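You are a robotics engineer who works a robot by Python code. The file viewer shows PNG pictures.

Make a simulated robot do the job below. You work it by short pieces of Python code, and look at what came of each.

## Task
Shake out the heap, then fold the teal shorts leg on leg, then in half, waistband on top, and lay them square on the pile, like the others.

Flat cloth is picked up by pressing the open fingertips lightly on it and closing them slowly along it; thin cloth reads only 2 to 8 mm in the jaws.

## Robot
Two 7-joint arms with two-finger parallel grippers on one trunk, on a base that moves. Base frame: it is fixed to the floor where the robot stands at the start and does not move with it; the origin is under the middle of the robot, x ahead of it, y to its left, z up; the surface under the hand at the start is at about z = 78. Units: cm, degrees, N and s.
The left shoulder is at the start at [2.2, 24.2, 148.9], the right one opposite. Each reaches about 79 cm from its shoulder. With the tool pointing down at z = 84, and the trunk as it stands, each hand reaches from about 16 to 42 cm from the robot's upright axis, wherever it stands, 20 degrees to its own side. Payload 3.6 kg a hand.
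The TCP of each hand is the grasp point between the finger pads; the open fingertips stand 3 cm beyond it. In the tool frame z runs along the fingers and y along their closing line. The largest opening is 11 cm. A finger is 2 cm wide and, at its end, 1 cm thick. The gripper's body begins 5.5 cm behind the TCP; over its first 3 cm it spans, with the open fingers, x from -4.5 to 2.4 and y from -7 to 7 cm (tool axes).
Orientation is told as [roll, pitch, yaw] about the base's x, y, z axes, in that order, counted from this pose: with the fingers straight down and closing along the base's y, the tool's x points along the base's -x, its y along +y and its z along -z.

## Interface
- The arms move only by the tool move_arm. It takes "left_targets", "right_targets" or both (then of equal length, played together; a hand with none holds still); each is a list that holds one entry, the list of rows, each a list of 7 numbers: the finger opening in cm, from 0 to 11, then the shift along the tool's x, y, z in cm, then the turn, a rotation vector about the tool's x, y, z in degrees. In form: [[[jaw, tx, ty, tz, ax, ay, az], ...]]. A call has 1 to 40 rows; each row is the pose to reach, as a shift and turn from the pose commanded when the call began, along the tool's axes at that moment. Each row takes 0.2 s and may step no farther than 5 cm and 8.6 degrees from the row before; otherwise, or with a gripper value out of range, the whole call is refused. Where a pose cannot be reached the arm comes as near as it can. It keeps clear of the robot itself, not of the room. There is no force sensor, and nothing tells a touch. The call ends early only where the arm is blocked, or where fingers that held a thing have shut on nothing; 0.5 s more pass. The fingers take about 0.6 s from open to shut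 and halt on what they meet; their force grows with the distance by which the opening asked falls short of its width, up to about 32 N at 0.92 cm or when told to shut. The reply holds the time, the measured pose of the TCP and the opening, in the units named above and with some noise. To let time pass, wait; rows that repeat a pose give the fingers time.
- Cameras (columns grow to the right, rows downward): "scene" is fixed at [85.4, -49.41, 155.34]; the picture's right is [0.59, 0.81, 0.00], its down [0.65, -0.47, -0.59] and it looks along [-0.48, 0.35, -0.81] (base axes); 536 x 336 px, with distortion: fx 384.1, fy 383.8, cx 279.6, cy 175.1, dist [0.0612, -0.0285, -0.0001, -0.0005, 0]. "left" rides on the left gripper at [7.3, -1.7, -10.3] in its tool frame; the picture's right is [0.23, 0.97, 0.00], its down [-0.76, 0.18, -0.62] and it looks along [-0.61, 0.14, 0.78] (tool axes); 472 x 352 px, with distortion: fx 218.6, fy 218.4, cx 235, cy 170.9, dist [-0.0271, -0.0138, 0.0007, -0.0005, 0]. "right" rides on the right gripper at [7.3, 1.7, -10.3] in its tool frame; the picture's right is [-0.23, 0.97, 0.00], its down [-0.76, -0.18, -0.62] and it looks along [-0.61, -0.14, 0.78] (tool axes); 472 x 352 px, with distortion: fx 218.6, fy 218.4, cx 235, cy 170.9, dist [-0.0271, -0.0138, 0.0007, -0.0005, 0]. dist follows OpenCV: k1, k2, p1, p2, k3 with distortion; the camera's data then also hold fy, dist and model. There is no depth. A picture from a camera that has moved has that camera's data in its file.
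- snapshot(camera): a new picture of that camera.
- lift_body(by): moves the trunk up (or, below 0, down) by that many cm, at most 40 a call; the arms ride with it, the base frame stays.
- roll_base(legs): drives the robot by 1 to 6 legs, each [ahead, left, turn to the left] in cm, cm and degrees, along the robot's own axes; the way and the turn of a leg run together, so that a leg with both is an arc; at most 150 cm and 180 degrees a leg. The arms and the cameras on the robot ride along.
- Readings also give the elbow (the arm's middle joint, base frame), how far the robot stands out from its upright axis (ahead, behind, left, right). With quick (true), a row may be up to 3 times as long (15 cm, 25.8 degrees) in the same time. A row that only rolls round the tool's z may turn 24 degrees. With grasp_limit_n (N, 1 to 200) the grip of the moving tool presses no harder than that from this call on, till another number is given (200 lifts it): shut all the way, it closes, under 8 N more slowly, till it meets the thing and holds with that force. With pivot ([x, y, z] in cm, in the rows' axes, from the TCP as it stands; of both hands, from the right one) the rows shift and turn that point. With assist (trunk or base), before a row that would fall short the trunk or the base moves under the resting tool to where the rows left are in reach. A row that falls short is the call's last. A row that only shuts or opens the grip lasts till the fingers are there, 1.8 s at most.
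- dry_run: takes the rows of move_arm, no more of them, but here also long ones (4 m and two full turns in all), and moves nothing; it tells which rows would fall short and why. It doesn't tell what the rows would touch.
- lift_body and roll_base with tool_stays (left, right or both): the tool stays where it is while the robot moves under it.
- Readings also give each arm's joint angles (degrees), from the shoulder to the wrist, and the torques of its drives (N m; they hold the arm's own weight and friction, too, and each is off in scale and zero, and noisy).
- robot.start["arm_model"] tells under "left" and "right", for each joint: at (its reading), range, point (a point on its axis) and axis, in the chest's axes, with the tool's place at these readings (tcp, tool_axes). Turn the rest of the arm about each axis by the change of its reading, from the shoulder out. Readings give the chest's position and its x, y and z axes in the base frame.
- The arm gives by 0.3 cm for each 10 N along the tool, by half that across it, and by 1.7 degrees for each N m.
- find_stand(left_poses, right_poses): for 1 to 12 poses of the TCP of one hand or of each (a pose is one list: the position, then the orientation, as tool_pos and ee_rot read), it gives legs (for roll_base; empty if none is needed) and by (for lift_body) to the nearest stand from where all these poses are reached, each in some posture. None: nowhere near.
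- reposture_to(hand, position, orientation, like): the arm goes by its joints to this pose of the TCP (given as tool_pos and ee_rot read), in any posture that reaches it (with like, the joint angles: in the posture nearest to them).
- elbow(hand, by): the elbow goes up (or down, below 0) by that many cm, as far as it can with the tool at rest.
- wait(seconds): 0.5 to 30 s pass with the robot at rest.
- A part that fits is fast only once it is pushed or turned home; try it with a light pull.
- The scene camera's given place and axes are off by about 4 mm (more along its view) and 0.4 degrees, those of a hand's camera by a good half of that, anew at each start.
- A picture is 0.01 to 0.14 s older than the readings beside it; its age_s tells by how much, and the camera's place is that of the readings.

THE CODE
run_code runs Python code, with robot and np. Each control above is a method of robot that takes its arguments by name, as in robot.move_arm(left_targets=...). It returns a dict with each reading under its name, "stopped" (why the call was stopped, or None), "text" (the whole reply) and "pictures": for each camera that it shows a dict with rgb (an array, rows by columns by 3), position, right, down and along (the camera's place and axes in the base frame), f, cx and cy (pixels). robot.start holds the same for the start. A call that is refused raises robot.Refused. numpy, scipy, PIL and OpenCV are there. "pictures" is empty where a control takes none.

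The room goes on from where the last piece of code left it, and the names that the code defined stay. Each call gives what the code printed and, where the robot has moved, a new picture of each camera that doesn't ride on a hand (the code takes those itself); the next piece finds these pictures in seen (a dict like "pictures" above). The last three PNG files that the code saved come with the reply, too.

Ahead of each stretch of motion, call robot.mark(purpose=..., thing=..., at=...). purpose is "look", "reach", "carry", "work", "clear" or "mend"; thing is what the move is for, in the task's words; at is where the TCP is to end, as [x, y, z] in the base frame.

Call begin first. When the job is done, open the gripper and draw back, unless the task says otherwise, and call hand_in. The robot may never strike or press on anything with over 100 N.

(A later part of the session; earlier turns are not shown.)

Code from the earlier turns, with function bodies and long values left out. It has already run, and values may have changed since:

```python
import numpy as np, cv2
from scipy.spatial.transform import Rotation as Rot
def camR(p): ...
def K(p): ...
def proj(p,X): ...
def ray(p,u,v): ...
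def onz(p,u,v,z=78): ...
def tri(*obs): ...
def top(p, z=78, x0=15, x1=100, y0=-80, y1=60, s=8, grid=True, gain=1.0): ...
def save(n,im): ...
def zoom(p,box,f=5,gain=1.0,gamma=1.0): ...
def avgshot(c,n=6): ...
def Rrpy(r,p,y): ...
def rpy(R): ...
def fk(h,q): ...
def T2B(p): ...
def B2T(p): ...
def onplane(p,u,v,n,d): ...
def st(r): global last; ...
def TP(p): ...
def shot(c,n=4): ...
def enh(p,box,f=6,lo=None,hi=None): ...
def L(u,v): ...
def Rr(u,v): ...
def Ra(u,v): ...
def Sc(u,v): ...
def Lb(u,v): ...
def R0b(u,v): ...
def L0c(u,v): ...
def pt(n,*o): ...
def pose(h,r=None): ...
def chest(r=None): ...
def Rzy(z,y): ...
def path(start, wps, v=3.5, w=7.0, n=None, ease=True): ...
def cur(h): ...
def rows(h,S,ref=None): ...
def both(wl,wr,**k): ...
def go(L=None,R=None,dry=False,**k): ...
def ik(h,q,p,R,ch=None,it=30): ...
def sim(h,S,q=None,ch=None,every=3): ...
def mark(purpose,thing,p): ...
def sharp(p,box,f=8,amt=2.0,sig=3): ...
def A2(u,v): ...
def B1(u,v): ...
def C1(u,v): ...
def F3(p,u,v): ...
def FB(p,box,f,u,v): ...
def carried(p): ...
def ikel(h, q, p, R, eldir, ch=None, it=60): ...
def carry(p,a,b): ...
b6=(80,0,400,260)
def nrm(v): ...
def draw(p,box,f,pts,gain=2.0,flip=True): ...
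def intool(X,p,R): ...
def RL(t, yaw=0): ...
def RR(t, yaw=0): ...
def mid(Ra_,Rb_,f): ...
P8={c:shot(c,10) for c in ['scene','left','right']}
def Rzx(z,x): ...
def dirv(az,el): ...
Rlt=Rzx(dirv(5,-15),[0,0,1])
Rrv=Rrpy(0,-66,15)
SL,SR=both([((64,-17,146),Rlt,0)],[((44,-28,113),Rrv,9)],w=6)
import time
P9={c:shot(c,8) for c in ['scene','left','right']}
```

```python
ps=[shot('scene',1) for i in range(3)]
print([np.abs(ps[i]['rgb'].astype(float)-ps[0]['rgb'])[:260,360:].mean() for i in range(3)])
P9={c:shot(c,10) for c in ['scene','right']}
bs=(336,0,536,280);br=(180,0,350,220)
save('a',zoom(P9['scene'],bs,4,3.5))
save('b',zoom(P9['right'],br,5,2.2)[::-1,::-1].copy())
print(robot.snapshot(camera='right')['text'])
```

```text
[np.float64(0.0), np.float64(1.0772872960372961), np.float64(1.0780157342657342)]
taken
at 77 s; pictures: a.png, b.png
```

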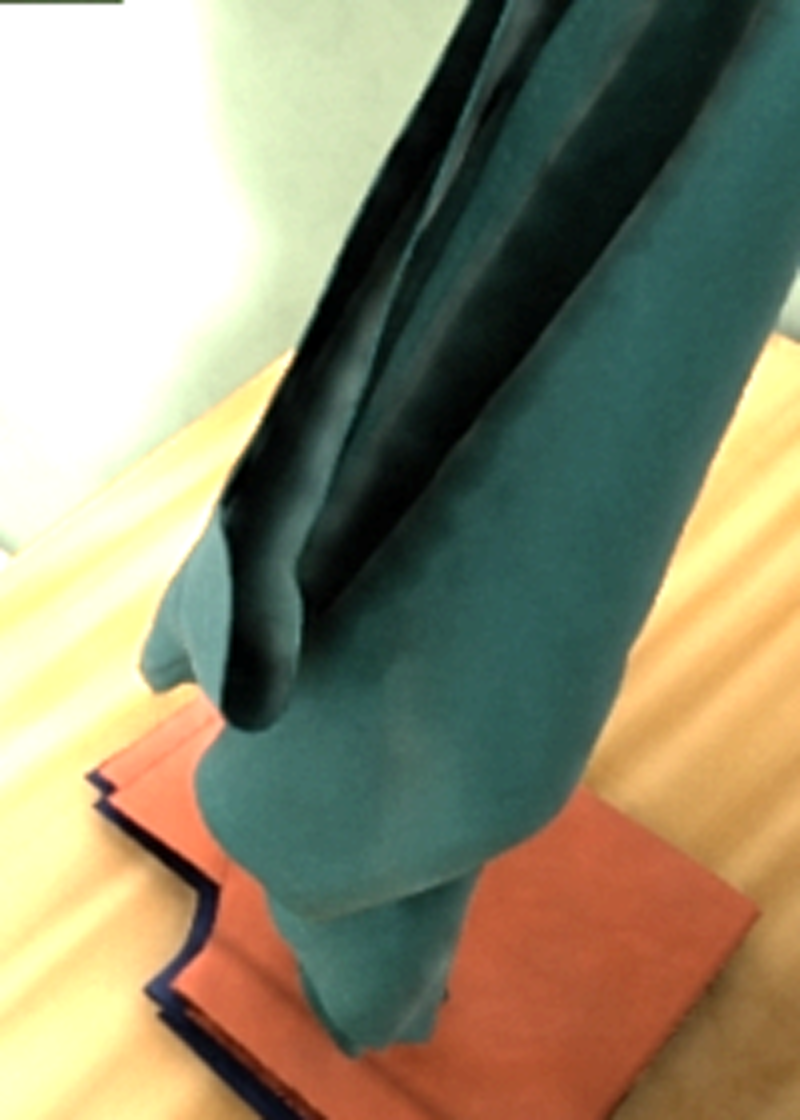

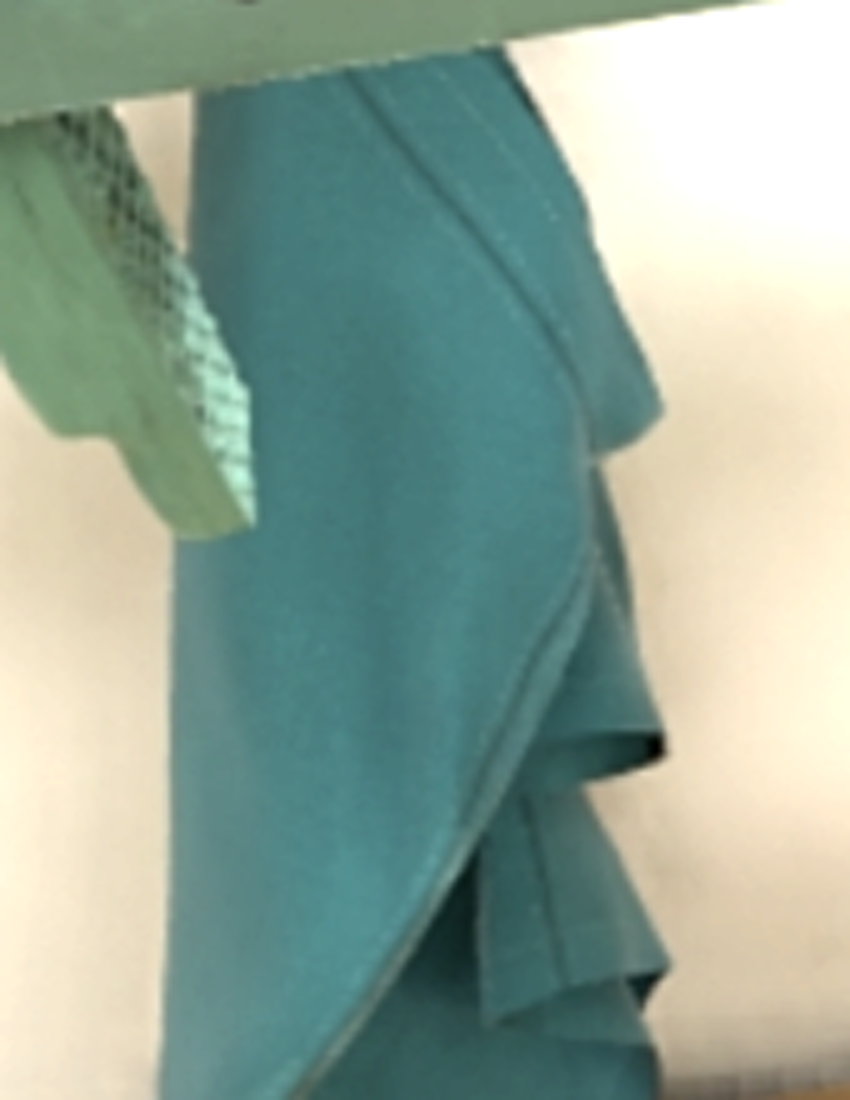

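```python
def ZB(p,box,f,u,v): return (p,box[0]+(u+.5)/f-.5,box[1]+(v+.5)/f-.5)
k1=pt('corner',ZB(P9['scene'],bs,4,250,728),FB(P9['right'],br,5,662,412))
pt('corner',ZB(P9['scene'],bs,4,228,715),FB(P9['right'],br,5,662,412))
pt('edge near',ZB(P9['scene'],bs,4,226,520),FB(P9['right'],br,5,590,230))
pt('edge near',ZB(P9['scene'],bs,4,232,590),FB(P9['right'],br,5,590,230))
pt('edge near',ZB(P9['scene'],bs,4,222,500),FB(P9['right'],br,5,505,50))
pt('edge near',ZB(P9['scene'],bs,4,270,410),FB(P9['right'],br,5,505,50))
pt('groove end',ZB(P9['scene'],bs,4,200,685),FB(P9['right'],br,5,597,455))
pt('bottom',ZB(P9['scene'],bs,4,350,1055),FB(P9['right'],(0,0,472,352),1,240,352))
for uv in [(662,412),(597,455),(590,230),(345,70),(505,50)]:
    o=FB(P9['right'],br,5,*uv);d=ray(*o)
    print(uv,[(np.round(o[0]['position']+t*d,1).tolist(),np.round((proj(P9['scene'],o[0]['position']+t*d)[0]-bs[:2])*4).tolist()) for t in (29,32,35,38)])
```

```text
corner [ 68.  -27.  113.3] [0.27 0.27]
corner [ 67.2 -27.1 113.3] [0.27 0.27]
edge near [ 64.4 -26.1 119.3] [0.65 0.65]
edge near [ 65.7 -26.7 118.9] [0.32 0.32]
edge near [ 64.  -26.4 123.6] [1.83 1.83]
edge near [ 64.3 -25.5 124.9] [0.47 0.47]
groove end [ 65.2 -25.3 112. ] [0.15 0.15]
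bottom [ 75.6 -19.2  89.6] [0.74 0.74]
(662, 412) [([60.6, -27.7, 112.6], [58.0, 629.0]), ([63.6, -27.5, 112.8], [127.0, 672.0]), ([66.6, -27.3, 113.0], [201.0, 717.0]), ([69.5, -27.1, 113.3], [279.0, 764.0])]
(597, 455) [([60.4, -25.8, 111.9], [86.0, 612.0]), ([63.4, -25.4, 112.0], [158.0, 651.0]), ([66.4, -25.0, 112.2], [233.0, 692.0]), ([69.4, -24.7, 112.3], [312.0, 735.0])]
(590, 230) [([59.7, -27.0, 117.6], [74.0, 509.0]), ([62.6, -26.8, 118.4], [152.0, 537.0]), ([65.5, -26.5, 119.1], [235.0, 568.0]), ([68.4, -26.2, 119.8], [325.0, 601.0])]
(345, 70) [([57.0, -22.0, 122.6], [137.0, 282.0]), ([59.6, -21.3, 123.9], [225.0, 277.0]), ([62.2, -20.5, 125.2], [321.0, 273.0]), ([64.8, -19.7, 126.4], [425.0, 268.0])]
(505, 50) [([57.9, -26.1, 122.4], [76.0, 357.0]), ([60.6, -25.7, 123.7], [158.0, 365.0]), ([63.3, -25.3, 124.9], [249.0, 373.0]), ([66.1, -25.0, 126.1], [348.0, 381.0])]
at 77 s; pictures: none, as the robot has not moved
```

```python
pl,Rl0=pose('left')
Rz3=Rot.from_euler('z',-62,degrees=True).as_matrix()
pl2=np.array([63,-16,147.])
k=pl2+Rz3@(np.array([67.8,-27,113.2])-pl);print(k)
Rr2=Rrpy(0,-74,50)
pre=k+[0,0,2]-12*Rr2[:,2]
SL,SR=both([(pl2,Rz3@Rl0,0)],[(pre,Rr2,8)],w=5)
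SR=path(cur('right'),[(pre,Rr2,8)],n=8)+[(pre,Rr2,8)]*(len(SL)-8)
sim('left',SL);sim('right',SR[:8]+path(SR[-1],[(pre+13*Rr2[:,2],Rr2,8)]));go(L=SL,R=SR,dry=True)
```

```text
[ 55.93901536 -24.02270374 114.18      ]
left 0 [ 64. -17. 146.] q [ 100.   -7.  -95.   91.   67. -121.  -40.] err 0.0 elbow [ 46.  11. 154.]
left 3 [ 64. -17. 146.] q [ 101.    1.  -96.  100.   57. -103.  -51.] err 0.0 elbow [ 47.  15. 155.]
left 6 [ 64. -17. 146.] q [102.   9. -97. 106.  47. -83. -63.] err 0.0 elbow [ 47.  20. 155.]
left 9 [ 63. -16. 147.] q [103.  16. -98. 108.  39. -60. -75.] err 0.0 elbow [ 46.  24. 155.]
left 12 [ 63. -16. 147.] q [ 104.   21. -100.  107.   35.  -36.  -89.] err 0.0 elbow [ 45.  26. 156.]
left 14 [ 63. -16. 147.] q [ 106.   23. -103.  105.   35.  -25.  -95.] err 0.0 elbow [ 45.  27. 156.]
right 0 [ 44. -28. 113.] q [  1.  64. -65. 131. -36. -58. 112.] err 0.0 elbow [ 18. -58. 133.]
right 3 [ 46. -30. 116.] q [  6.  76. -63. 128. -57. -33. 124.] err 0.0 elbow [ 19. -60. 139.]
right 6 [ 48. -33. 119.] q [  35.   83.  -85.  121. -113.  -25.  172.] err 2.7 elbow [ 20. -61. 143.]
right 7 [ 49. -33. 119.] q [  68.   82. -120.  119. -114.  -29.  172.] err 4.4 elbow [ 22. -61. 145.]
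right 8 [ 49. -32. 119.] q [  83.   77. -136.  118. -103.  -33.  172.] err 2.3 elbow [ 25. -61. 146.]
right 9 [ 51. -30. 118.] q [  81.   72. -135.  117.  -95.  -34.  172.] err 0.4 elbow [ 28. -60. 145.]
right 12 [ 56. -24. 116.] q [  75.   58. -127.  109.  -78.  -35.  164.] err 0.0 elbow [ 34. -56. 142.]
right 13 [ 57. -23. 116.] q [  74.   55. -127.  107.  -76.  -35.  163.] err 0.0 elbow [ 35. -55. 142.]
right hand would fall short: row 8, 9, 10, 11, 12, 13, 14, 15 (row 8: joint 3, 7 at its end (1 is at the shoulder); short by 0.6 cm and 2.0 degrees; another posture of the arm reaches the last pose; with assist the robot looks for a place from which the rows are in reach)
at 77 s; pictures: scene
```

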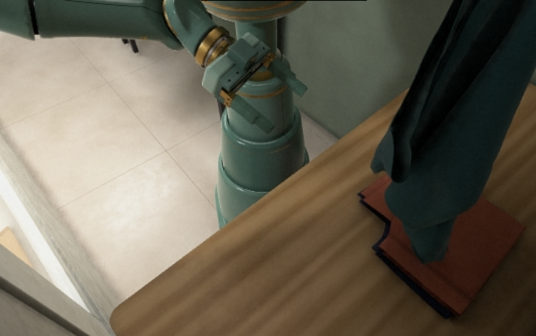

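```python
for az,rot,pl2 in [(22,-76,(68,-17,146)),(30,-72,(68,-17,146)),(35,-70,(70,-17,146))]:
    pl2=np.array(pl2,float)
    Rz3=Rot.from_euler('z',rot,degrees=True).as_matrix()
    k=pl2+Rz3@(np.array([67.8,-27,113.2])-pl);print('az',az,k)
    Rr2=Rrpy(0,-68,az)
    pre=k+[0,0,2]-12*Rr2[:,2]
    SL,SR=both([(pl2,Rz3@Rl0,0)],[(pre,Rr2,8)],w=5)
    sim('left',SL,every=8);sim('right',SR+path(SR[-1],[(pre+13*Rr2[:,2],Rr2,8)]),every=8);go(L=SL,R=SR,dry=True)
```

```text
az 22 [ 59.20788909 -23.07618836 113.18      ]
left 0 [ 64. -17. 146.] q [ 100.   -7.  -95.   91.   67. -120.  -40.] err 0.0 elbow [ 46.  11. 154.]
left 8 [ 66. -17. 146.] q [102.  12. -99. 102.  40. -66. -71.] err 0.0 elbow [ 47.  21. 155.]
left 16 [ 68. -17. 146.] q [ 109.   16. -113.   87.   31.    3. -103.] err 0.0 elbow [ 46.  24. 158.]
left 18 [ 68. -17. 146.] q [ 111.   14. -117.   82.   28.   14. -105.] err 0.0 elbow [ 45.  23. 158.]
right 0 [ 44. -28. 113.] q [  0.  62. -65. 131. -34. -61. 111.] err 0.0 elbow [ 18. -57. 132.]
right 8 [ 46. -28. 116.] q [  5.  65. -64. 134. -28. -57. 106.] err 0.0 elbow [ 19. -58. 134.]
right 16 [ 49. -27. 119.] q [ 11.  68. -63. 137. -21. -53. 101.] err 0.0 elbow [ 20. -59. 135.]
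right 24 [ 60. -23. 115.] q [ 27.  48. -66. 112. -12. -43.  89.] err 0.0 elbow [ 28. -52. 129.]
every row is in reach
az 30 [ 59.6531597  -23.67469372 113.18      ]
left 0 [ 64. -17. 146.] q [ 100.   -7.  -95.   91.   67. -120.  -40.] err 0.0 elbow [ 46.  11. 154.]
left 8 [ 66. -17. 146.] q [102.  12. -99. 102.  40. -65. -72.] err 0.0 elbow [ 47.  21. 155.]
left 16 [ 68. -17. 146.] q [ 109.   16. -113.   86.   31.    2. -103.] err 0.0 elbow [ 46.  24. 158.]
left 17 [ 68. -17. 146.] q [ 110.   16. -114.   85.   30.    6. -103.] err 0.0 elbow [ 46.  23. 158.]
right 0 [ 44. -28. 113.] q [  0.  63. -65. 131. -34. -61. 111.] err 0.0 elbow [ 18. -57. 132.]
right 8 [ 47. -29. 116.] q [  7.  69. -64. 133. -31. -49. 107.] err 0.0 elbow [ 19. -59. 136.]
right 16 [ 50. -29. 120.] q [ 15.  74. -63. 132. -28. -35. 102.] err 0.0 elbow [ 20. -60. 139.]
right 23 [ 60. -23. 115.] q [ 32.  52. -70. 109. -14. -30.  86.] err 0.0 elbow [ 28. -54. 131.]
every row is in reach
az 35 [ 61.89118782 -23.96192821 113.18      ]
left 0 [ 64. -17. 146.] q [ 100.   -7.  -95.   91.   67. -120.  -40.] err 0.0 elbow [ 46.  11. 154.]
left 8 [ 67. -17. 146.] q [102.  12. -99.  99.  39. -61. -74.] err 0.0 elbow [ 47.  21. 155.]
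left 16 [ 70. -17. 146.] q [ 110.   13. -116.   80.   31.    7. -103.] err 0.0 elbow [ 46.  22. 158.]
right 0 [ 44. -28. 113.] q [  0.  63. -65. 131. -34. -60. 111.] err 0.0 elbow [ 18. -57. 132.]
right 8 [ 49. -29. 117.] q [ 11.  71. -64. 130. -31. -41. 106.] err 0.0 elbow [ 20. -59. 137.]
right 16 [ 53. -30. 120.] q [ 21.  75. -63. 126. -30. -21. 100.] err 0.0 elbow [ 21. -60. 139.]
right 22 [ 63. -23. 115.] q [ 39.  52. -75. 103. -16. -20.  85.] err 0.0 elbow [ 30. -54. 133.]
every row is in reach
at 77 s; pictures: scene
```

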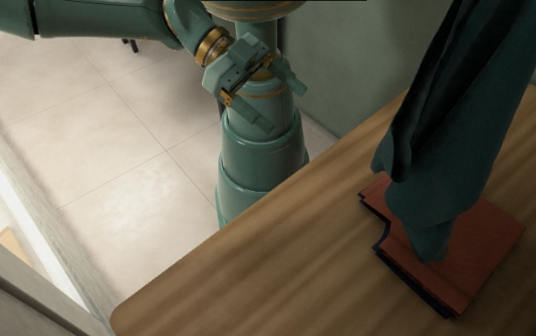

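```python
pl2=np.array([67,-17,146.]);Rz3=Rot.from_euler('z',-69,degrees=True).as_matrix()
k=pl2+Rz3@(np.array([67.8,-27,113.2])-pl);print(k)
Rr2=Rrpy(0,-68,30)
pre=k+[0,0,1]-12*Rr2[:,2]
SL,SR=both([(pl2,Rz3@Rl0,0)],[(pre,Rr2,8)],w=4.5)
mark('reach','other end of the waistband',pre)
go(L=SL,R=SR)
time.sleep(3.6)
```

```text
[ 59.01392523 -24.10238616 113.18      ]
stopped None t 81.0
left T [ 67. -17. 146.] rpyT [ -0.7  74.6 115.3] open 0.32 q [108.8, 17.3, -111.0, 90.2, 30.8, -3.5, -100.3] elbT [ 45.4  24.3 157.5]
right T [ 49.4 -29.7 118.6] rpyT [  0.1 -67.7  29.9] open 8.04 q [12.3, 74.7, -61.4, 131.4, -31.8, -33.6, 104.3] elbT [ 19.9 -60.2 138.7]
baseT [13.7 -6.6] -0.1 chest [14.89, -5.12, 148.86] out [56.0, 31.0, 38.0, 61.0]
at 81 s; pictures: scene
```

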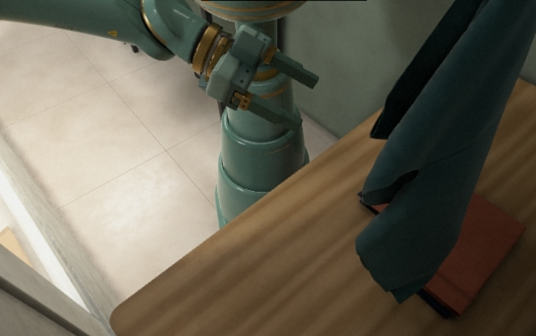

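```python
P10={c:shot(c,8) for c in ['scene','right']}
bs=(300,0,536,280)
save('a',draw(P10['scene'],bs,4,[(k,(255,0,0))],3.2,False))
save('b',draw(P10['right'],b6,4,[(k,(255,0,0))],2.0))
```

```text
at 82 s; pictures: a.png, b.png
```

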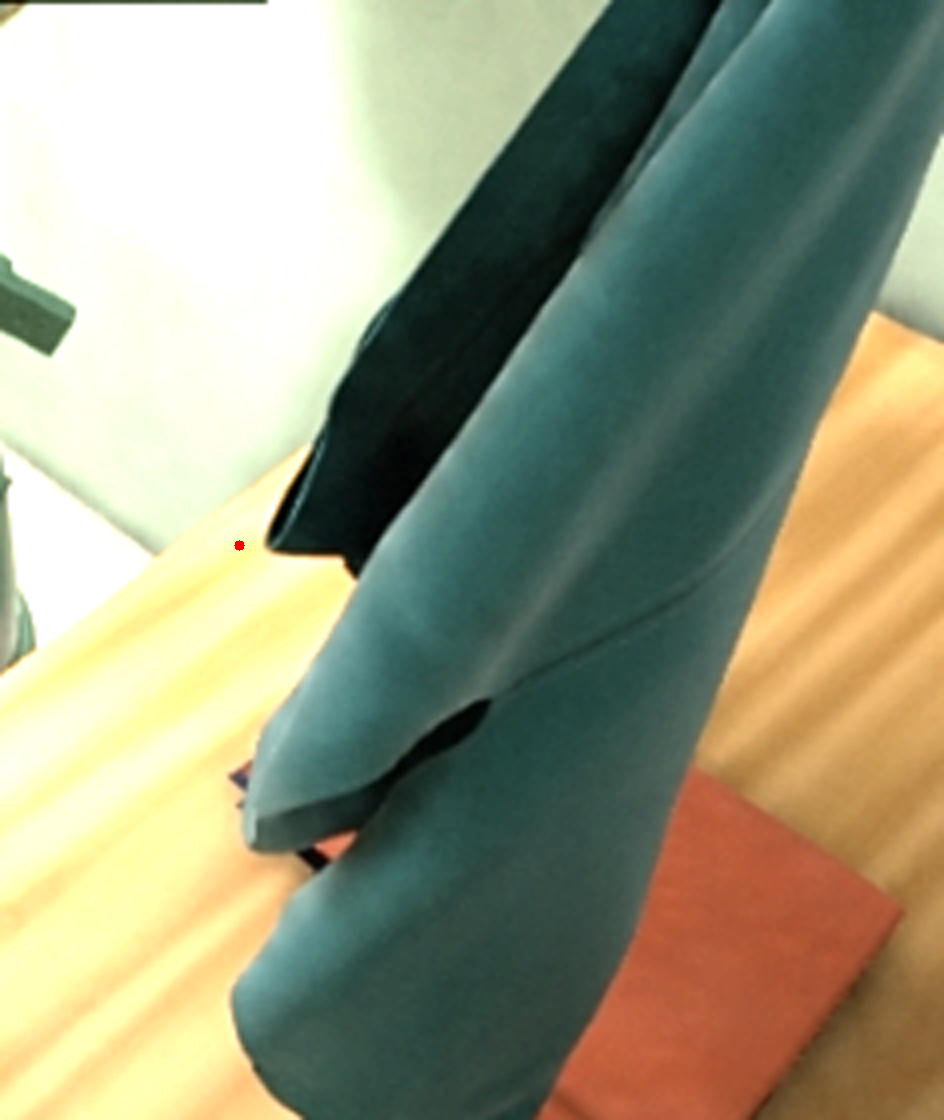

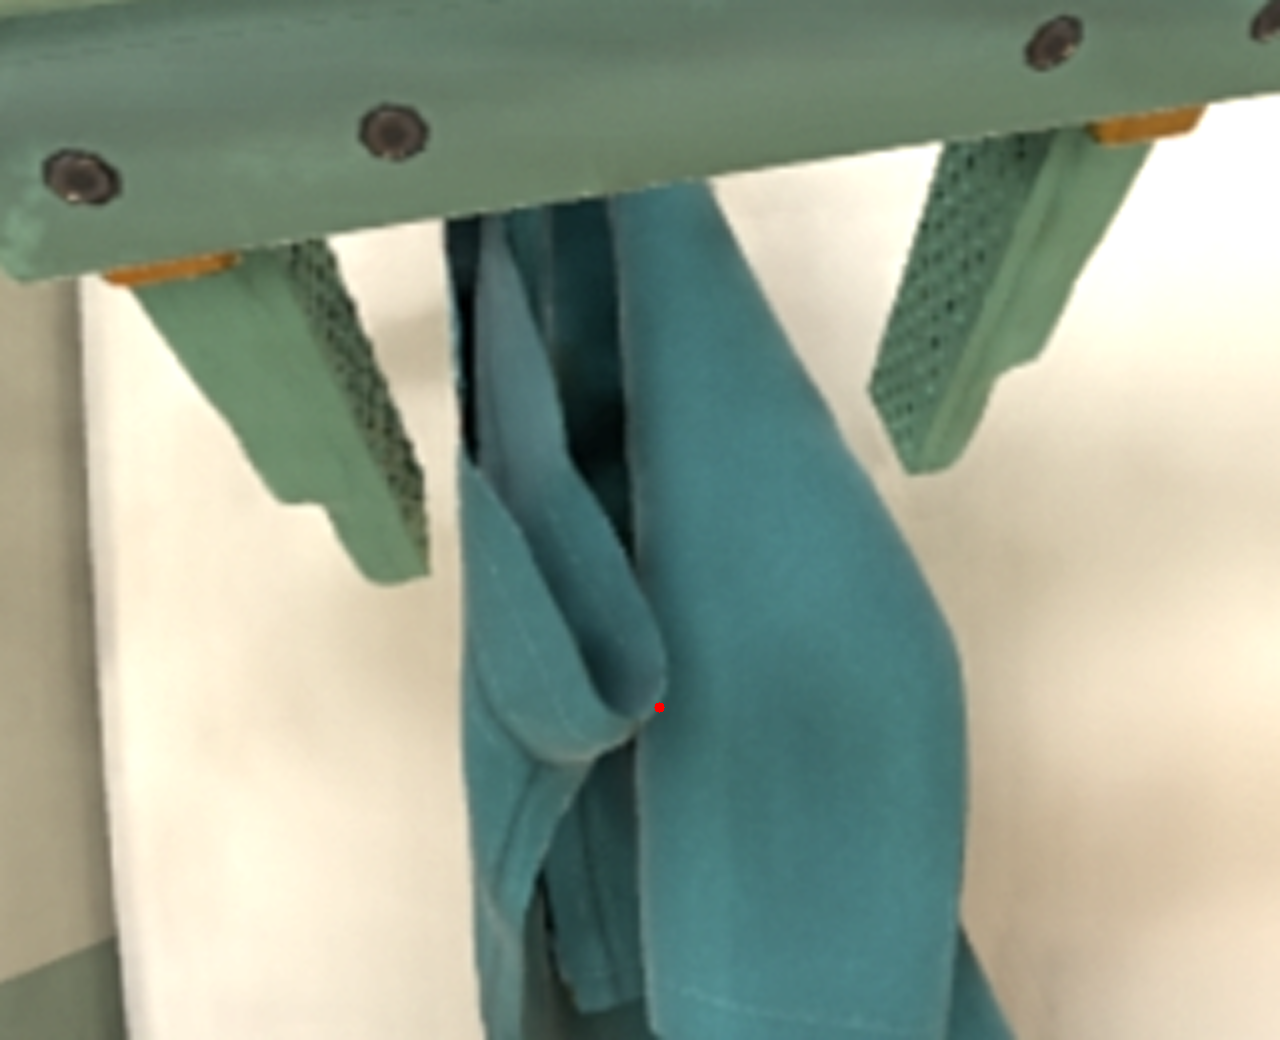

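```python
A=[shot('right',1) for i in range(14)]
def teal(p): 
    im=p['rgb'].astype(int);return (im[...,2]>im[...,0]+12)&(im[...,2]>im[...,1]-14)
print([round(np.nonzero(teal(p)[:200])[1].mean(),2) for p in A])
P10={c:shot(c,6) for c in ['scene','right']}
bs=(340,60,440,170);br=(210,40,310,170)
save('a',zoom(P10['scene'],bs,8,5.0))
save('b',zoom(P10['right'],br,8,2.4)[::-1,::-1].copy())
```

```text
[np.float64(220.62), np.float64(221.47), np.float64(220.92), np.float64(220.62), np.float64(221.17), np.float64(220.24), np.float64(221.45), np.float64(220.48), np.float64(221.53), np.float64(221.88), np.float64(221.74), np.float64(221.38), np.float64(220.19), np.float64(220.82)]
at 82 s; pictures: a.png, b.png
```

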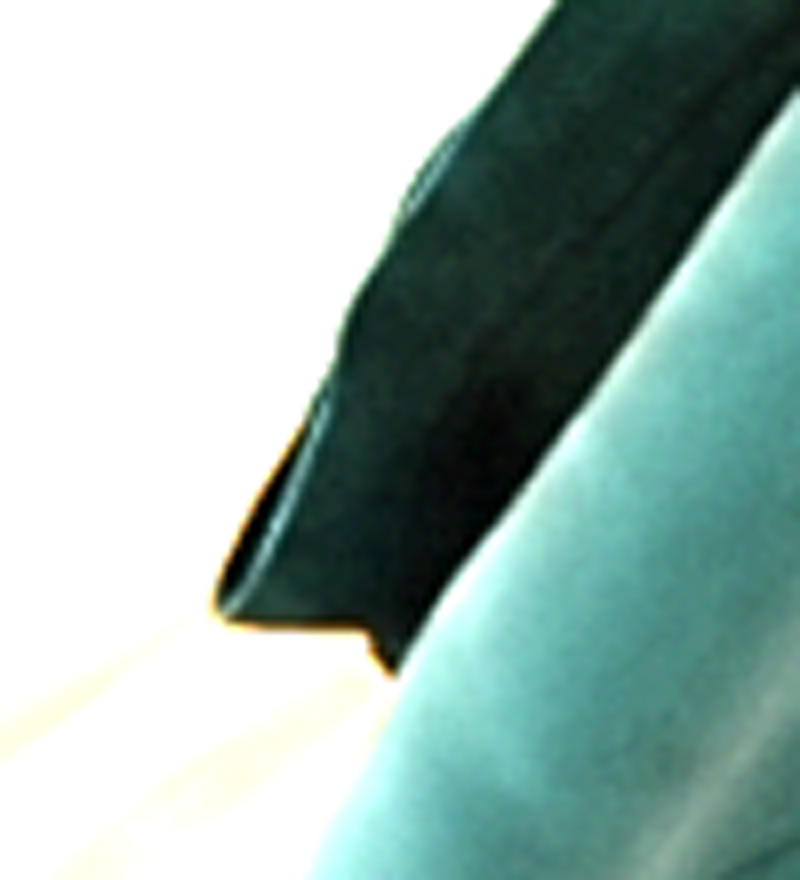

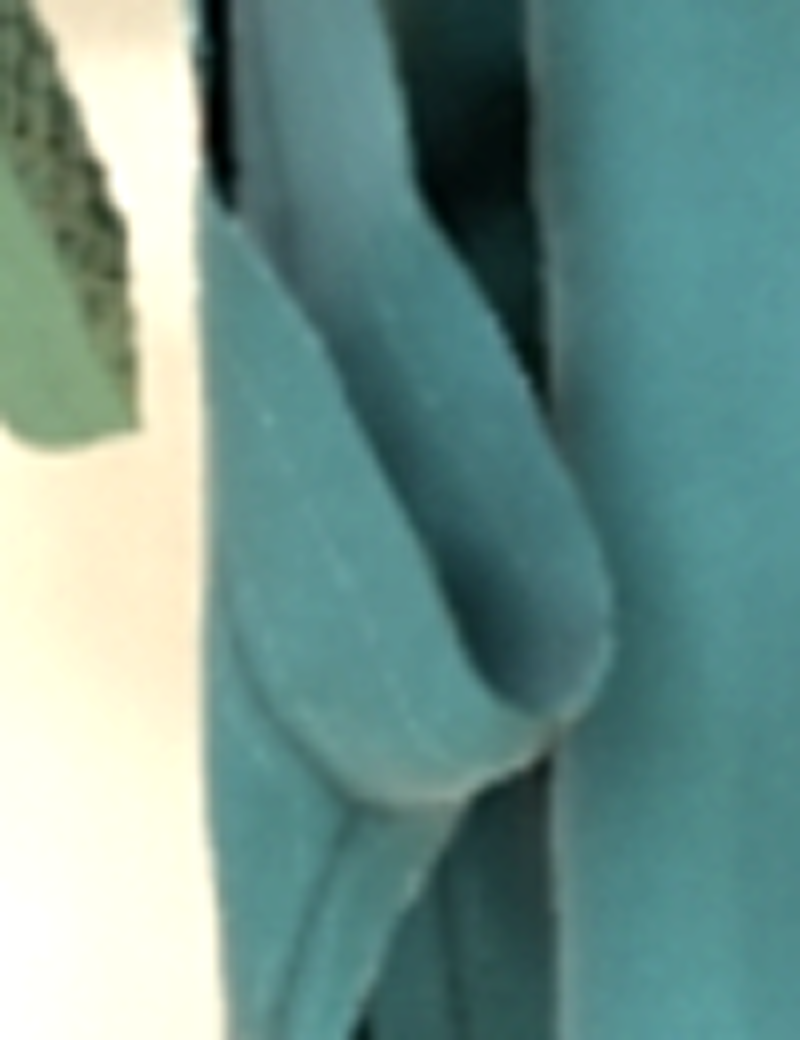

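```python
def epi(oA,pB,curveB):
    # best point of the polyline curveB (obs list) for the observation oA
    best=None
    for o1,o2 in zip(curveB[:-1],curveB[1:]):
        for f in np.linspace(0,1,15):
            X,e=tri(oA,(pB,o1[1]*(1-f)+o2[1]*f,o1[2]*(1-f)+o2[2]*f))
            if best is None or e[0]<best[1]: best=(X,e[0])
    return np.round(best[0],1),round(best[1],2)
Sx=lambda u,v:ZB(P10['scene'],bs,8,u,v)
Rx=lambda u,v:FB(P10['right'],br,8,u,v)
k1=pt('loop',Sx(222,615),Rx(530,715))
k2=pt('groove',Sx(370,632),Rx(430,800))
cR=[Sx(*x) for x in [(225,615),(262,560),(330,400),(345,320),(400,225),(470,125)]]
cL=[Sx(*x) for x in [(218,605),(240,540),(305,425),(360,300),(400,200),(470,115)]]
for uv in [(612,620),(560,440),(500,320),(415,190)]: print('right layer',epi(Rx(*uv),P10['scene'],cR))
for uv in [(470,650),(410,510),(325,345),(235,215)]: print('left layer',epi(Rx(*uv),P10['scene'],cL))
```

```text
loop [ 59.6 -22.9 112.9] [0.17 0.17]
groove [ 61.2 -20.2 111.7] [0.2 0.2]
right layer (array([ 60.2, -23.9, 113.9]), np.float64(0.01))
right layer (array([ 60.6, -23.5, 116.4]), np.float64(0.04))
right layer (array([ 60.5, -23. , 118.2]), np.float64(0.03))
right layer (array([ 60.1, -22.3, 120.3]), np.float64(0.0))
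left layer (array([ 59.2, -22.3, 113.9]), np.float64(0.03))
left layer (array([ 59.4, -21.7, 115.9]), np.float64(0.01))
left layer (array([ 59.3, -20.8, 118.3]), np.float64(0.04))
left layer (array([ 59.1, -19.8, 120.5]), np.float64(0.01))
at 82 s; pictures: none, as the robot has not moved
```

```python
Sy=lambda u,v:ZB(P10['scene'],(300,0,536,280),4,u,v)
Ry=lambda u,v:FB(P10['right'],b6,4,u,v)
leg=[Sy(*x) for x in [(245,830),(262,735),(360,575),(470,415),(590,245),(700,60)]]
for uv in [(648,1020),(640,850),(636,740),(636,560),(622,300)]: print('leg',epi(Ry(*uv),P10['scene'],leg))
e=nrm([.05,.26,.96]);g=nrm([.47,.8,-.35]);g=nrm(g-e*(g@e));n=np.cross(e,g)
a=dirv(37,-20)
Rr3=Rzx(a,-e);print(rpy(Rr3))
pg=k1+2.0*e+0.6*g+np.array([.2,0,0])
for nme,X in [('loop',k1),('groove',k2),('r',(60.6,-23.5,116.4)),('l',(59.4,-21.7,115.9))]: print(nme,intool(np.array(X),pg,Rr3))
S=path(cur('right'),[(pg-6*a,Rr3,5.5),(pg,Rr3,5.5)],v=2.5)
sim('right',S);go(R=S,dry=True)
```

```text
leg (array([ 61.3, -20.7, 105. ]), np.float64(0.06))
leg (array([ 62. , -21.1, 109.1]), np.float64(0.01))
leg (array([ 62.5, -21.4, 111.9]), np.float64(0.07))
leg (array([ 63.7, -22. , 117.2]), np.float64(0.1))
leg (array([ 65.5, -22.7, 126.3]), np.float64(0.03))
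[-26.33776333 -67.56493112  65.1729865 ]
loop [ 2.1 -0.1 -0.4]
groove [2.  1.1 2.7]
r [-1.1 -1.8 -1.2]
l [-1.1  0.4 -1. ]
right 0 [ 50. -29. 118.] q [ 14.  73. -62. 130. -31. -32. 102.] err 0.0 elbow [ 20. -60. 138.]
right 3 [ 55. -26. 117.] q [ 26.  64. -68. 119. -28. -23.  86.] err 0.0 elbow [ 24. -58. 135.]
right 6 [ 60. -22. 115.] q [ 34.  53. -73. 108. -24. -21.  80.] err 0.0 elbow [ 29. -54. 132.]
right 7 [ 60. -22. 115.] q [ 34.  52. -73. 106. -24. -21.  80.] err 0.0 elbow [ 29. -54. 132.]
every row is in reach
at 82 s; pictures: scene
```

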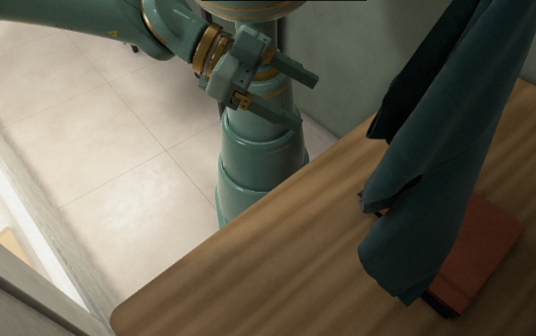

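```python
pg2=pg+Rr3@np.array([.2,0.1,-.6])
S=path(cur('right'),[(pg2-6*a,Rr3,5.4),(pg2,Rr3,5.4)],v=2.5)
mark('reach','other end of the waistband',pg2)
go(R=S+[(pg2,Rr3,0)])
p=shot('right');save('a',zoom(p,b6,4,2.2)[::-1,::-1].copy())
```

```text
stopped None t 85.5
left T [ 67. -17. 146.] rpyT [  0.6  75.  116.2] open 0.32 q [108.3, 17.5, -110.6, 90.1, 30.5, -3.0, -100.6] elbT [ 45.5  24.4 157.3]
right T [ 59.7 -22.2 114.7] rpyT [-26.2 -67.5  65. ] open 0.29 q [34.1, 53.0, -73.5, 107.6, -25.1, -21.4, 81.2] elbT [ 28.8 -54.1 131.9]
baseT [13.7 -6.6] -0.1 chest [14.9, -5.11, 148.91] out [56.0, 31.0, 38.0, 54.0]
at 87 s; pictures: scene, a.png
```

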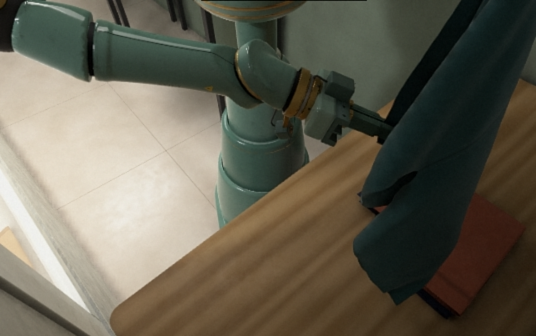

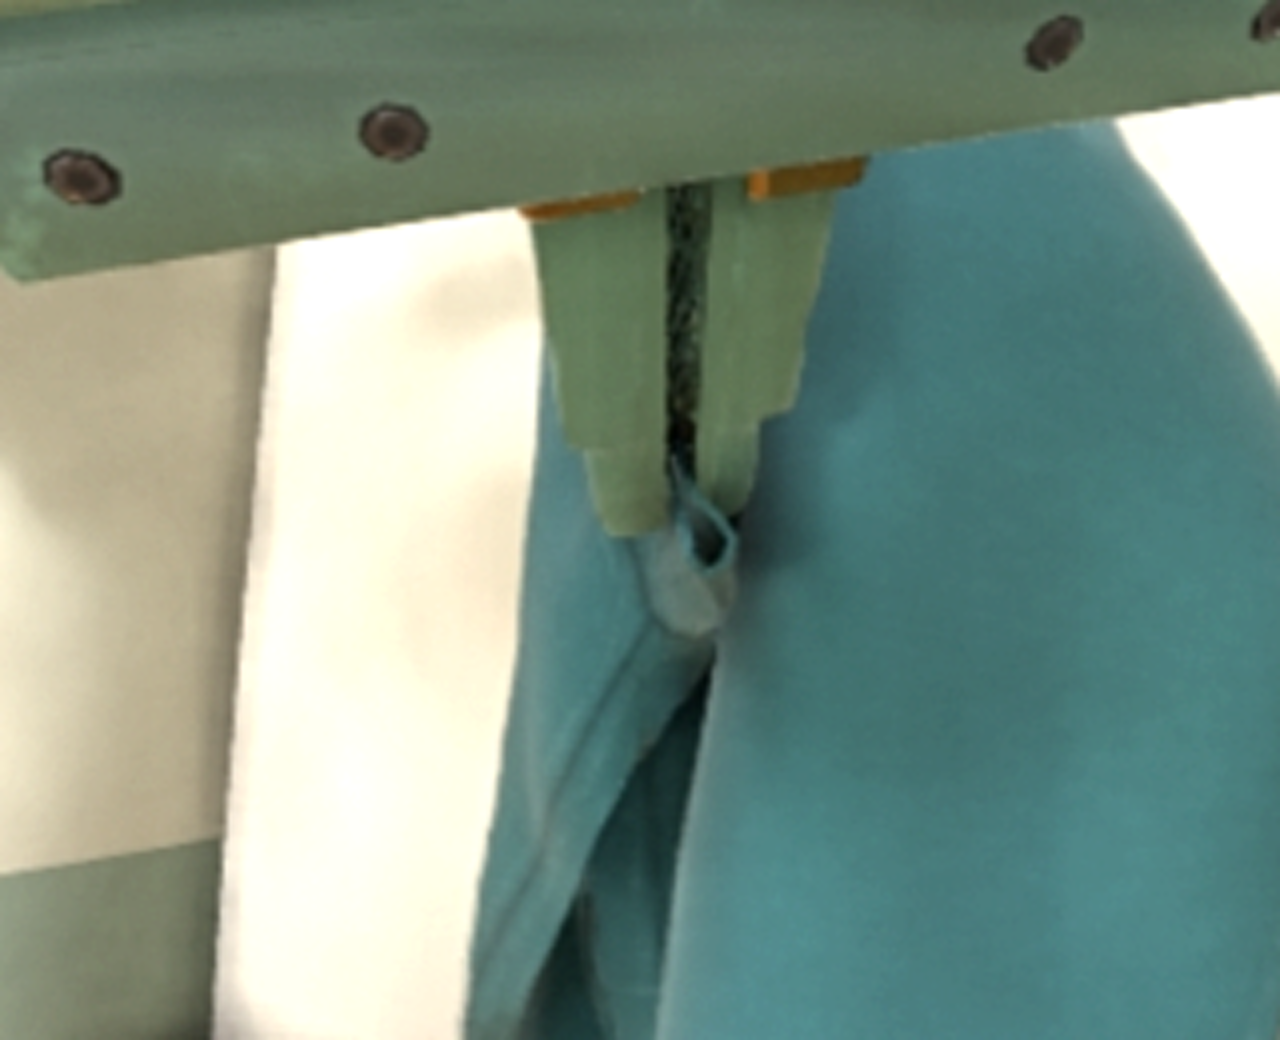

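```python
pl,Rl0=pose('left');pr,Rr0=pose('right')
Rlf=RL(45);Rrf=RR(45)
SL,SR=both([((63,-9,142),mid(Rl0,Rlf,.5),0),((58,-3,136),Rlf,0)],[((53,-28,121),mid(Rr0,Rrf,.5),0),((58,-35,136),Rrf,0)],w=6)
print([round(np.linalg.norm(x[0]-y[0]),1) for x,y in zip(SL,SR)])
ql=sim('left',SL);qr=sim('right',SR);go(L=SL,R=SR,dry=True)
for ed in [(0,0,-1),(0,1,-2),(0,1,-1)]:
    q,e_,el=ikel('left',[30,10,-20,100,20,-60,0],(58,-3,136),Rlf,ed);print(ed,np.round(q),round(e_,2),np.round(el))
    q,e_,el=ikel('right',[30,10,-20,100,20,-60,0],(58,-35,136),Rrf,np.array(ed)*[1,-1,1]);print(ed,np.round(q),round(e_,2),np.round(el))
```

```text
[np.float64(32.5), np.float64(32.5), np.float64(32.4), np.float64(32.2), np.float64(32.1), np.float64(31.9), np.float64(31.6), np.float64(31.4), np.float64(31.1), np.float64(30.9), np.float64(30.6), np.float64(30.4), np.float64(30.1), np.float64(29.9), np.float64(29.7), np.float64(29.5), np.float64(29.3), np.float64(29.1), np.float64(29.0), np.float64(29.0), np.float64(29.1), np.float64(29.4), np.float64(29.7), np.float64(30.2), np.float64(30.9), np.float64(31.6), np.float64(32.0)]
left 0 [ 67. -17. 146.] q [ 107.   18. -109.   91.   31.   -6. -100.] err 0.0 elbow [ 46.  25. 157.]
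left 3 [ 66. -15. 145.] q [ 97.  24. -97. 100.  33. -25. -90.] err 0.0 elbow [ 46.  28. 152.]
left 6 [ 65. -13. 144.] q [ 88.  26. -88. 108.  32. -45. -75.] err 0.0 elbow [ 45.  29. 148.]
left 9 [ 64. -11. 143.] q [ 81.  26. -82. 114.  34. -63. -58.] err 0.0 elbow [ 45.  29. 145.]
left 12 [ 63.  -9. 142.] q [ 77.  24. -78. 118.  38. -80. -42.] err 0.0 elbow [ 45.  28. 142.]
left 15 [ 62.  -8. 141.] q [ 72.  22. -74. 120.  45. -98. -26.] err 0.0 elbow [ 45.  27. 140.]
left 18 [ 61.  -6. 140.] q [  68.   18.  -69.  121.   53. -115.   -9.] err 0.0 elbow [ 45.  25. 138.]
left 21 [ 60.  -5. 138.] q [  63.   15.  -64.  121.   64. -132.   10.] err 0.0 elbow [ 44.  23. 136.]
left 24 [ 59.  -3. 137.] q [  58.   11.  -58.  120.   78. -151.   31.] err 0.0 elbow [ 43.  21. 133.]
left 26 [ 58.  -3. 136.] q [  57.   11.  -57.  120.   87. -158.   43.] err 0.0 elbow [ 43.  21. 133.]
right 0 [ 59. -22. 115.] q [ 35.  54. -75. 109. -24. -22.  80.] err 0.0 elbow [ 29. -54. 132.]
right 3 [ 57. -24. 116.] q [ 41.  59. -83. 116. -15. -30.  73.] err 0.0 elbow [ 29. -56. 135.]
right 6 [ 55. -25. 117.] q [ 48.  63. -90. 123.  -5. -37.  64.] err 0.0 elbow [ 29. -57. 138.]
right 9 [ 54. -26. 119.] q [ 54.  67. -94. 129.   6. -44.  54.] err 0.0 elbow [ 28. -58. 140.]
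right 12 [ 53. -28. 121.] q [ 61.  70. -97. 134.  17. -51.  45.] err 0.0 elbow [ 28. -59. 142.]
right 15 [ 53. -29. 123.] q [ 68.  72. -98. 137.  29. -58.  35.] err 0.0 elbow [ 28. -60. 144.]
right 18 [ 54. -31. 126.] q [ 75.  73. -97. 139.  43. -65.  26.] err 0.0 elbow [ 28. -60. 145.]
right 21 [ 55. -33. 130.] q [ 83.  74. -96. 139.  56. -73.  17.] err 0.0 elbow [ 28. -60. 147.]
right 24 [ 57. -34. 134.] q [ 90.  72. -93. 137.  69. -82.   9.] err 0.0 elbow [ 29. -60. 149.]
right 26 [ 58. -35. 136.] q [ 93.  72. -92. 135.  74. -85.   5.] err 0.0 elbow [ 29. -59. 149.]
every row is in reach
(0, 0, -1) [  29.  -19.  -31.  120.   34. -148.  -14.] 0.0 [ 32.   6. 125.]
(0, 0, -1) [  28.    4.    8.  135.   80. -163.  -19.] 0.0 [ 33. -33. 123.]
(0, 1, -2) [  40.   -4.  -41.  120.   70. -164.   24.] 1.33 [ 38.  13. 127.]
(0, 1, -2) [  28.   27.   -4.  135.   83. -144.  -10.] 0.01 [ 32. -45. 126.]
(0, 1, -1) [  51.    6.  -51.  120.   85. -164.   41.] 0.88 [ 41.  18. 130.]
(0, 1, -1) [  31.   43.  -15.  135.   81. -127.   -6.] 0.01 [ 31. -52. 130.]
at 87 s; pictures: scene
```

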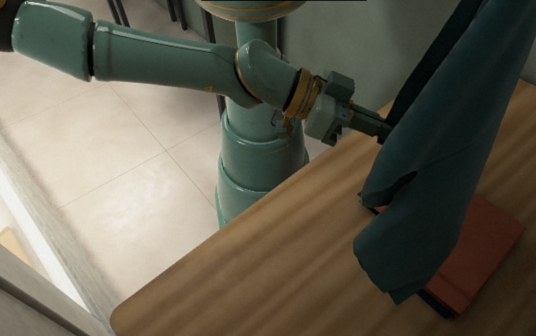

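```python
Rlf=RL(62,-8);Rrf=RR(62,5)
SL,SR=both([((68,-10,141),mid(Rl0,Rlf,.5),0),((68,-5,134),Rlf,0)],[((57,-29,120),mid(Rr0,Rrf,.5),0),((68,-37,134),Rrf,0)],w=6)
print([float(round(np.linalg.norm(x[0]-y[0]),1)) for x,y in zip(SL,SR)])
ql=sim('left',SL,every=6);qr=sim('right',SR,every=6)
r=go(L=SL,R=SR,dry=True)
if 'every row' in r['text']:
    mark('work','shake out the teal shorts: spread the waistband',SR[-1][0])
    go(L=SL,R=SR)
    P11={c:shot(c,1) for c in ['scene','left','right']}
    save('a',zoom(P11['scene'],(136,0,536,336),3,2.5))
    save('b',np.hstack([zoom(P11[c],(0,0,472,300),1.6,1.8) for c in ['left','right']]))
```

```text
[32.5, 32.5, 32.3, 32.2, 31.9, 31.7, 31.4, 31.2, 30.9, 30.7, 30.5, 30.4, 30.2, 30.0, 29.8, 29.6, 29.4, 29.3, 29.4, 29.7, 30.1, 30.8, 31.6, 32.0]
left 0 [ 67. -17. 146.] q [ 107.   18. -109.   91.   31.   -5. -100.] err 0.0 elbow [ 46.  25. 157.]
left 6 [ 68. -13. 143.] q [ 82.  25. -84. 102.  28. -36. -80.] err 0.0 elbow [ 45.  28. 145.]
left 12 [ 68.  -9. 140.] q [ 65.  22. -69. 108.  24. -63. -53.] err 0.0 elbow [ 43.  27. 137.]
left 18 [ 68.  -7. 137.] q [ 53.  15. -58. 108.  26. -87. -28.] err 0.0 elbow [ 41.  23. 131.]
left 23 [ 68.  -5. 134.] q [  46.    8.  -50.  105.   28. -101.  -13.] err 0.0 elbow [ 40.  20. 128.]
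right 0 [ 59. -22. 115.] q [ 35.  54. -74. 108. -25. -22.  80.] err 0.0 elbow [ 29. -54. 132.]
right 6 [ 57. -26. 117.] q [ 45.  62. -87. 119. -11. -36.  65.] err 0.0 elbow [ 29. -57. 137.]
right 12 [ 57. -30. 121.] q [ 57.  69. -93. 127.   4. -47.  45.] err 0.0 elbow [ 28. -59. 141.]
right 18 [ 62. -34. 128.] q [ 73.  71. -95. 126.  25. -53.  20.] err 0.0 elbow [ 29. -59. 145.]
right 23 [ 68. -37. 134.] q [ 85.  68. -95. 117.  39. -55.  -1.] err 0.0 elbow [ 31. -59. 147.]
every row is in reach
stopped None t 92.8
left T [ 68.   -5.  134.1] rpyT [ 62.2   0.3 -98.1] open 0.32 q [46.5, 8.3, -50.6, 105.5, 28.6, -100.6, -12.6] elbT [ 39.8  19.9 128.8]
right T [ 67.8 -37.  134. ] rpyT [-62.2  -0.1  94.8] open 0.31 q [84.5, 67.8, -94.9, 117.7, 38.3, -55.4, -0.6] elbT [ 30.8 -58.6 147.3]
baseT [13.7 -6.6] -0.1 chest [14.88, -5.13, 149.07] out [58.0, 31.0, 33.0, 59.0]
at 95 s; pictures: scene, a.png, b.png
```

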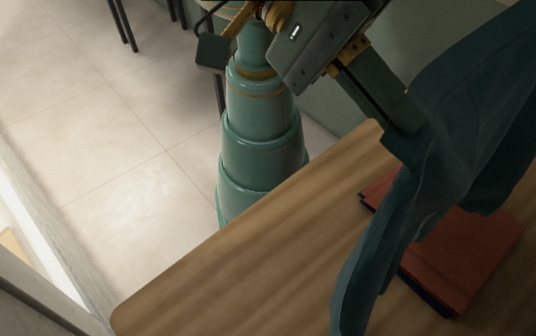

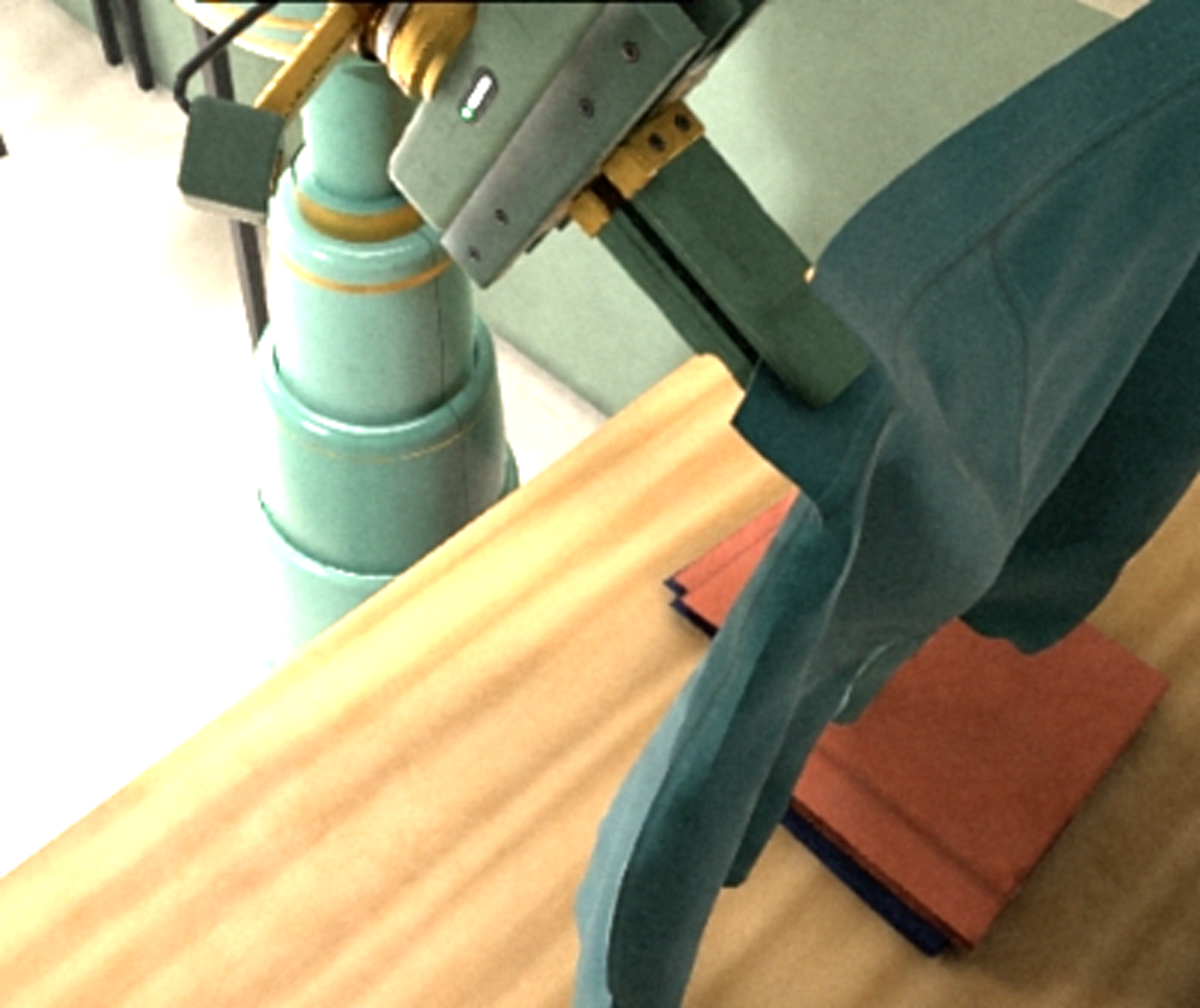

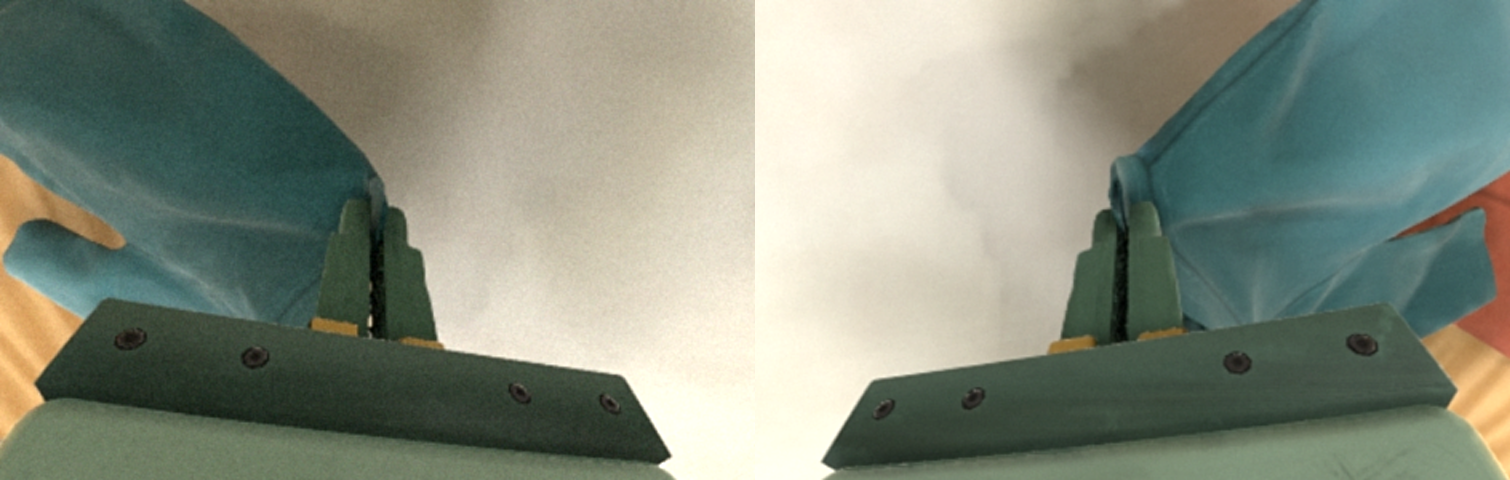

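```python
P11={c:shot(c,6) for c in ['scene','left','right']}
save('a',zoom(P11['scene'],(286,0,536,336),3,3.2))
save('b',np.hstack([zoom(P11['left'],(0,0,250,240),3,2.4),zoom(P11['right'],(222,0,472,240),3,1.5)]))
```

```text
at 97 s; pictures: a.png, b.png
```

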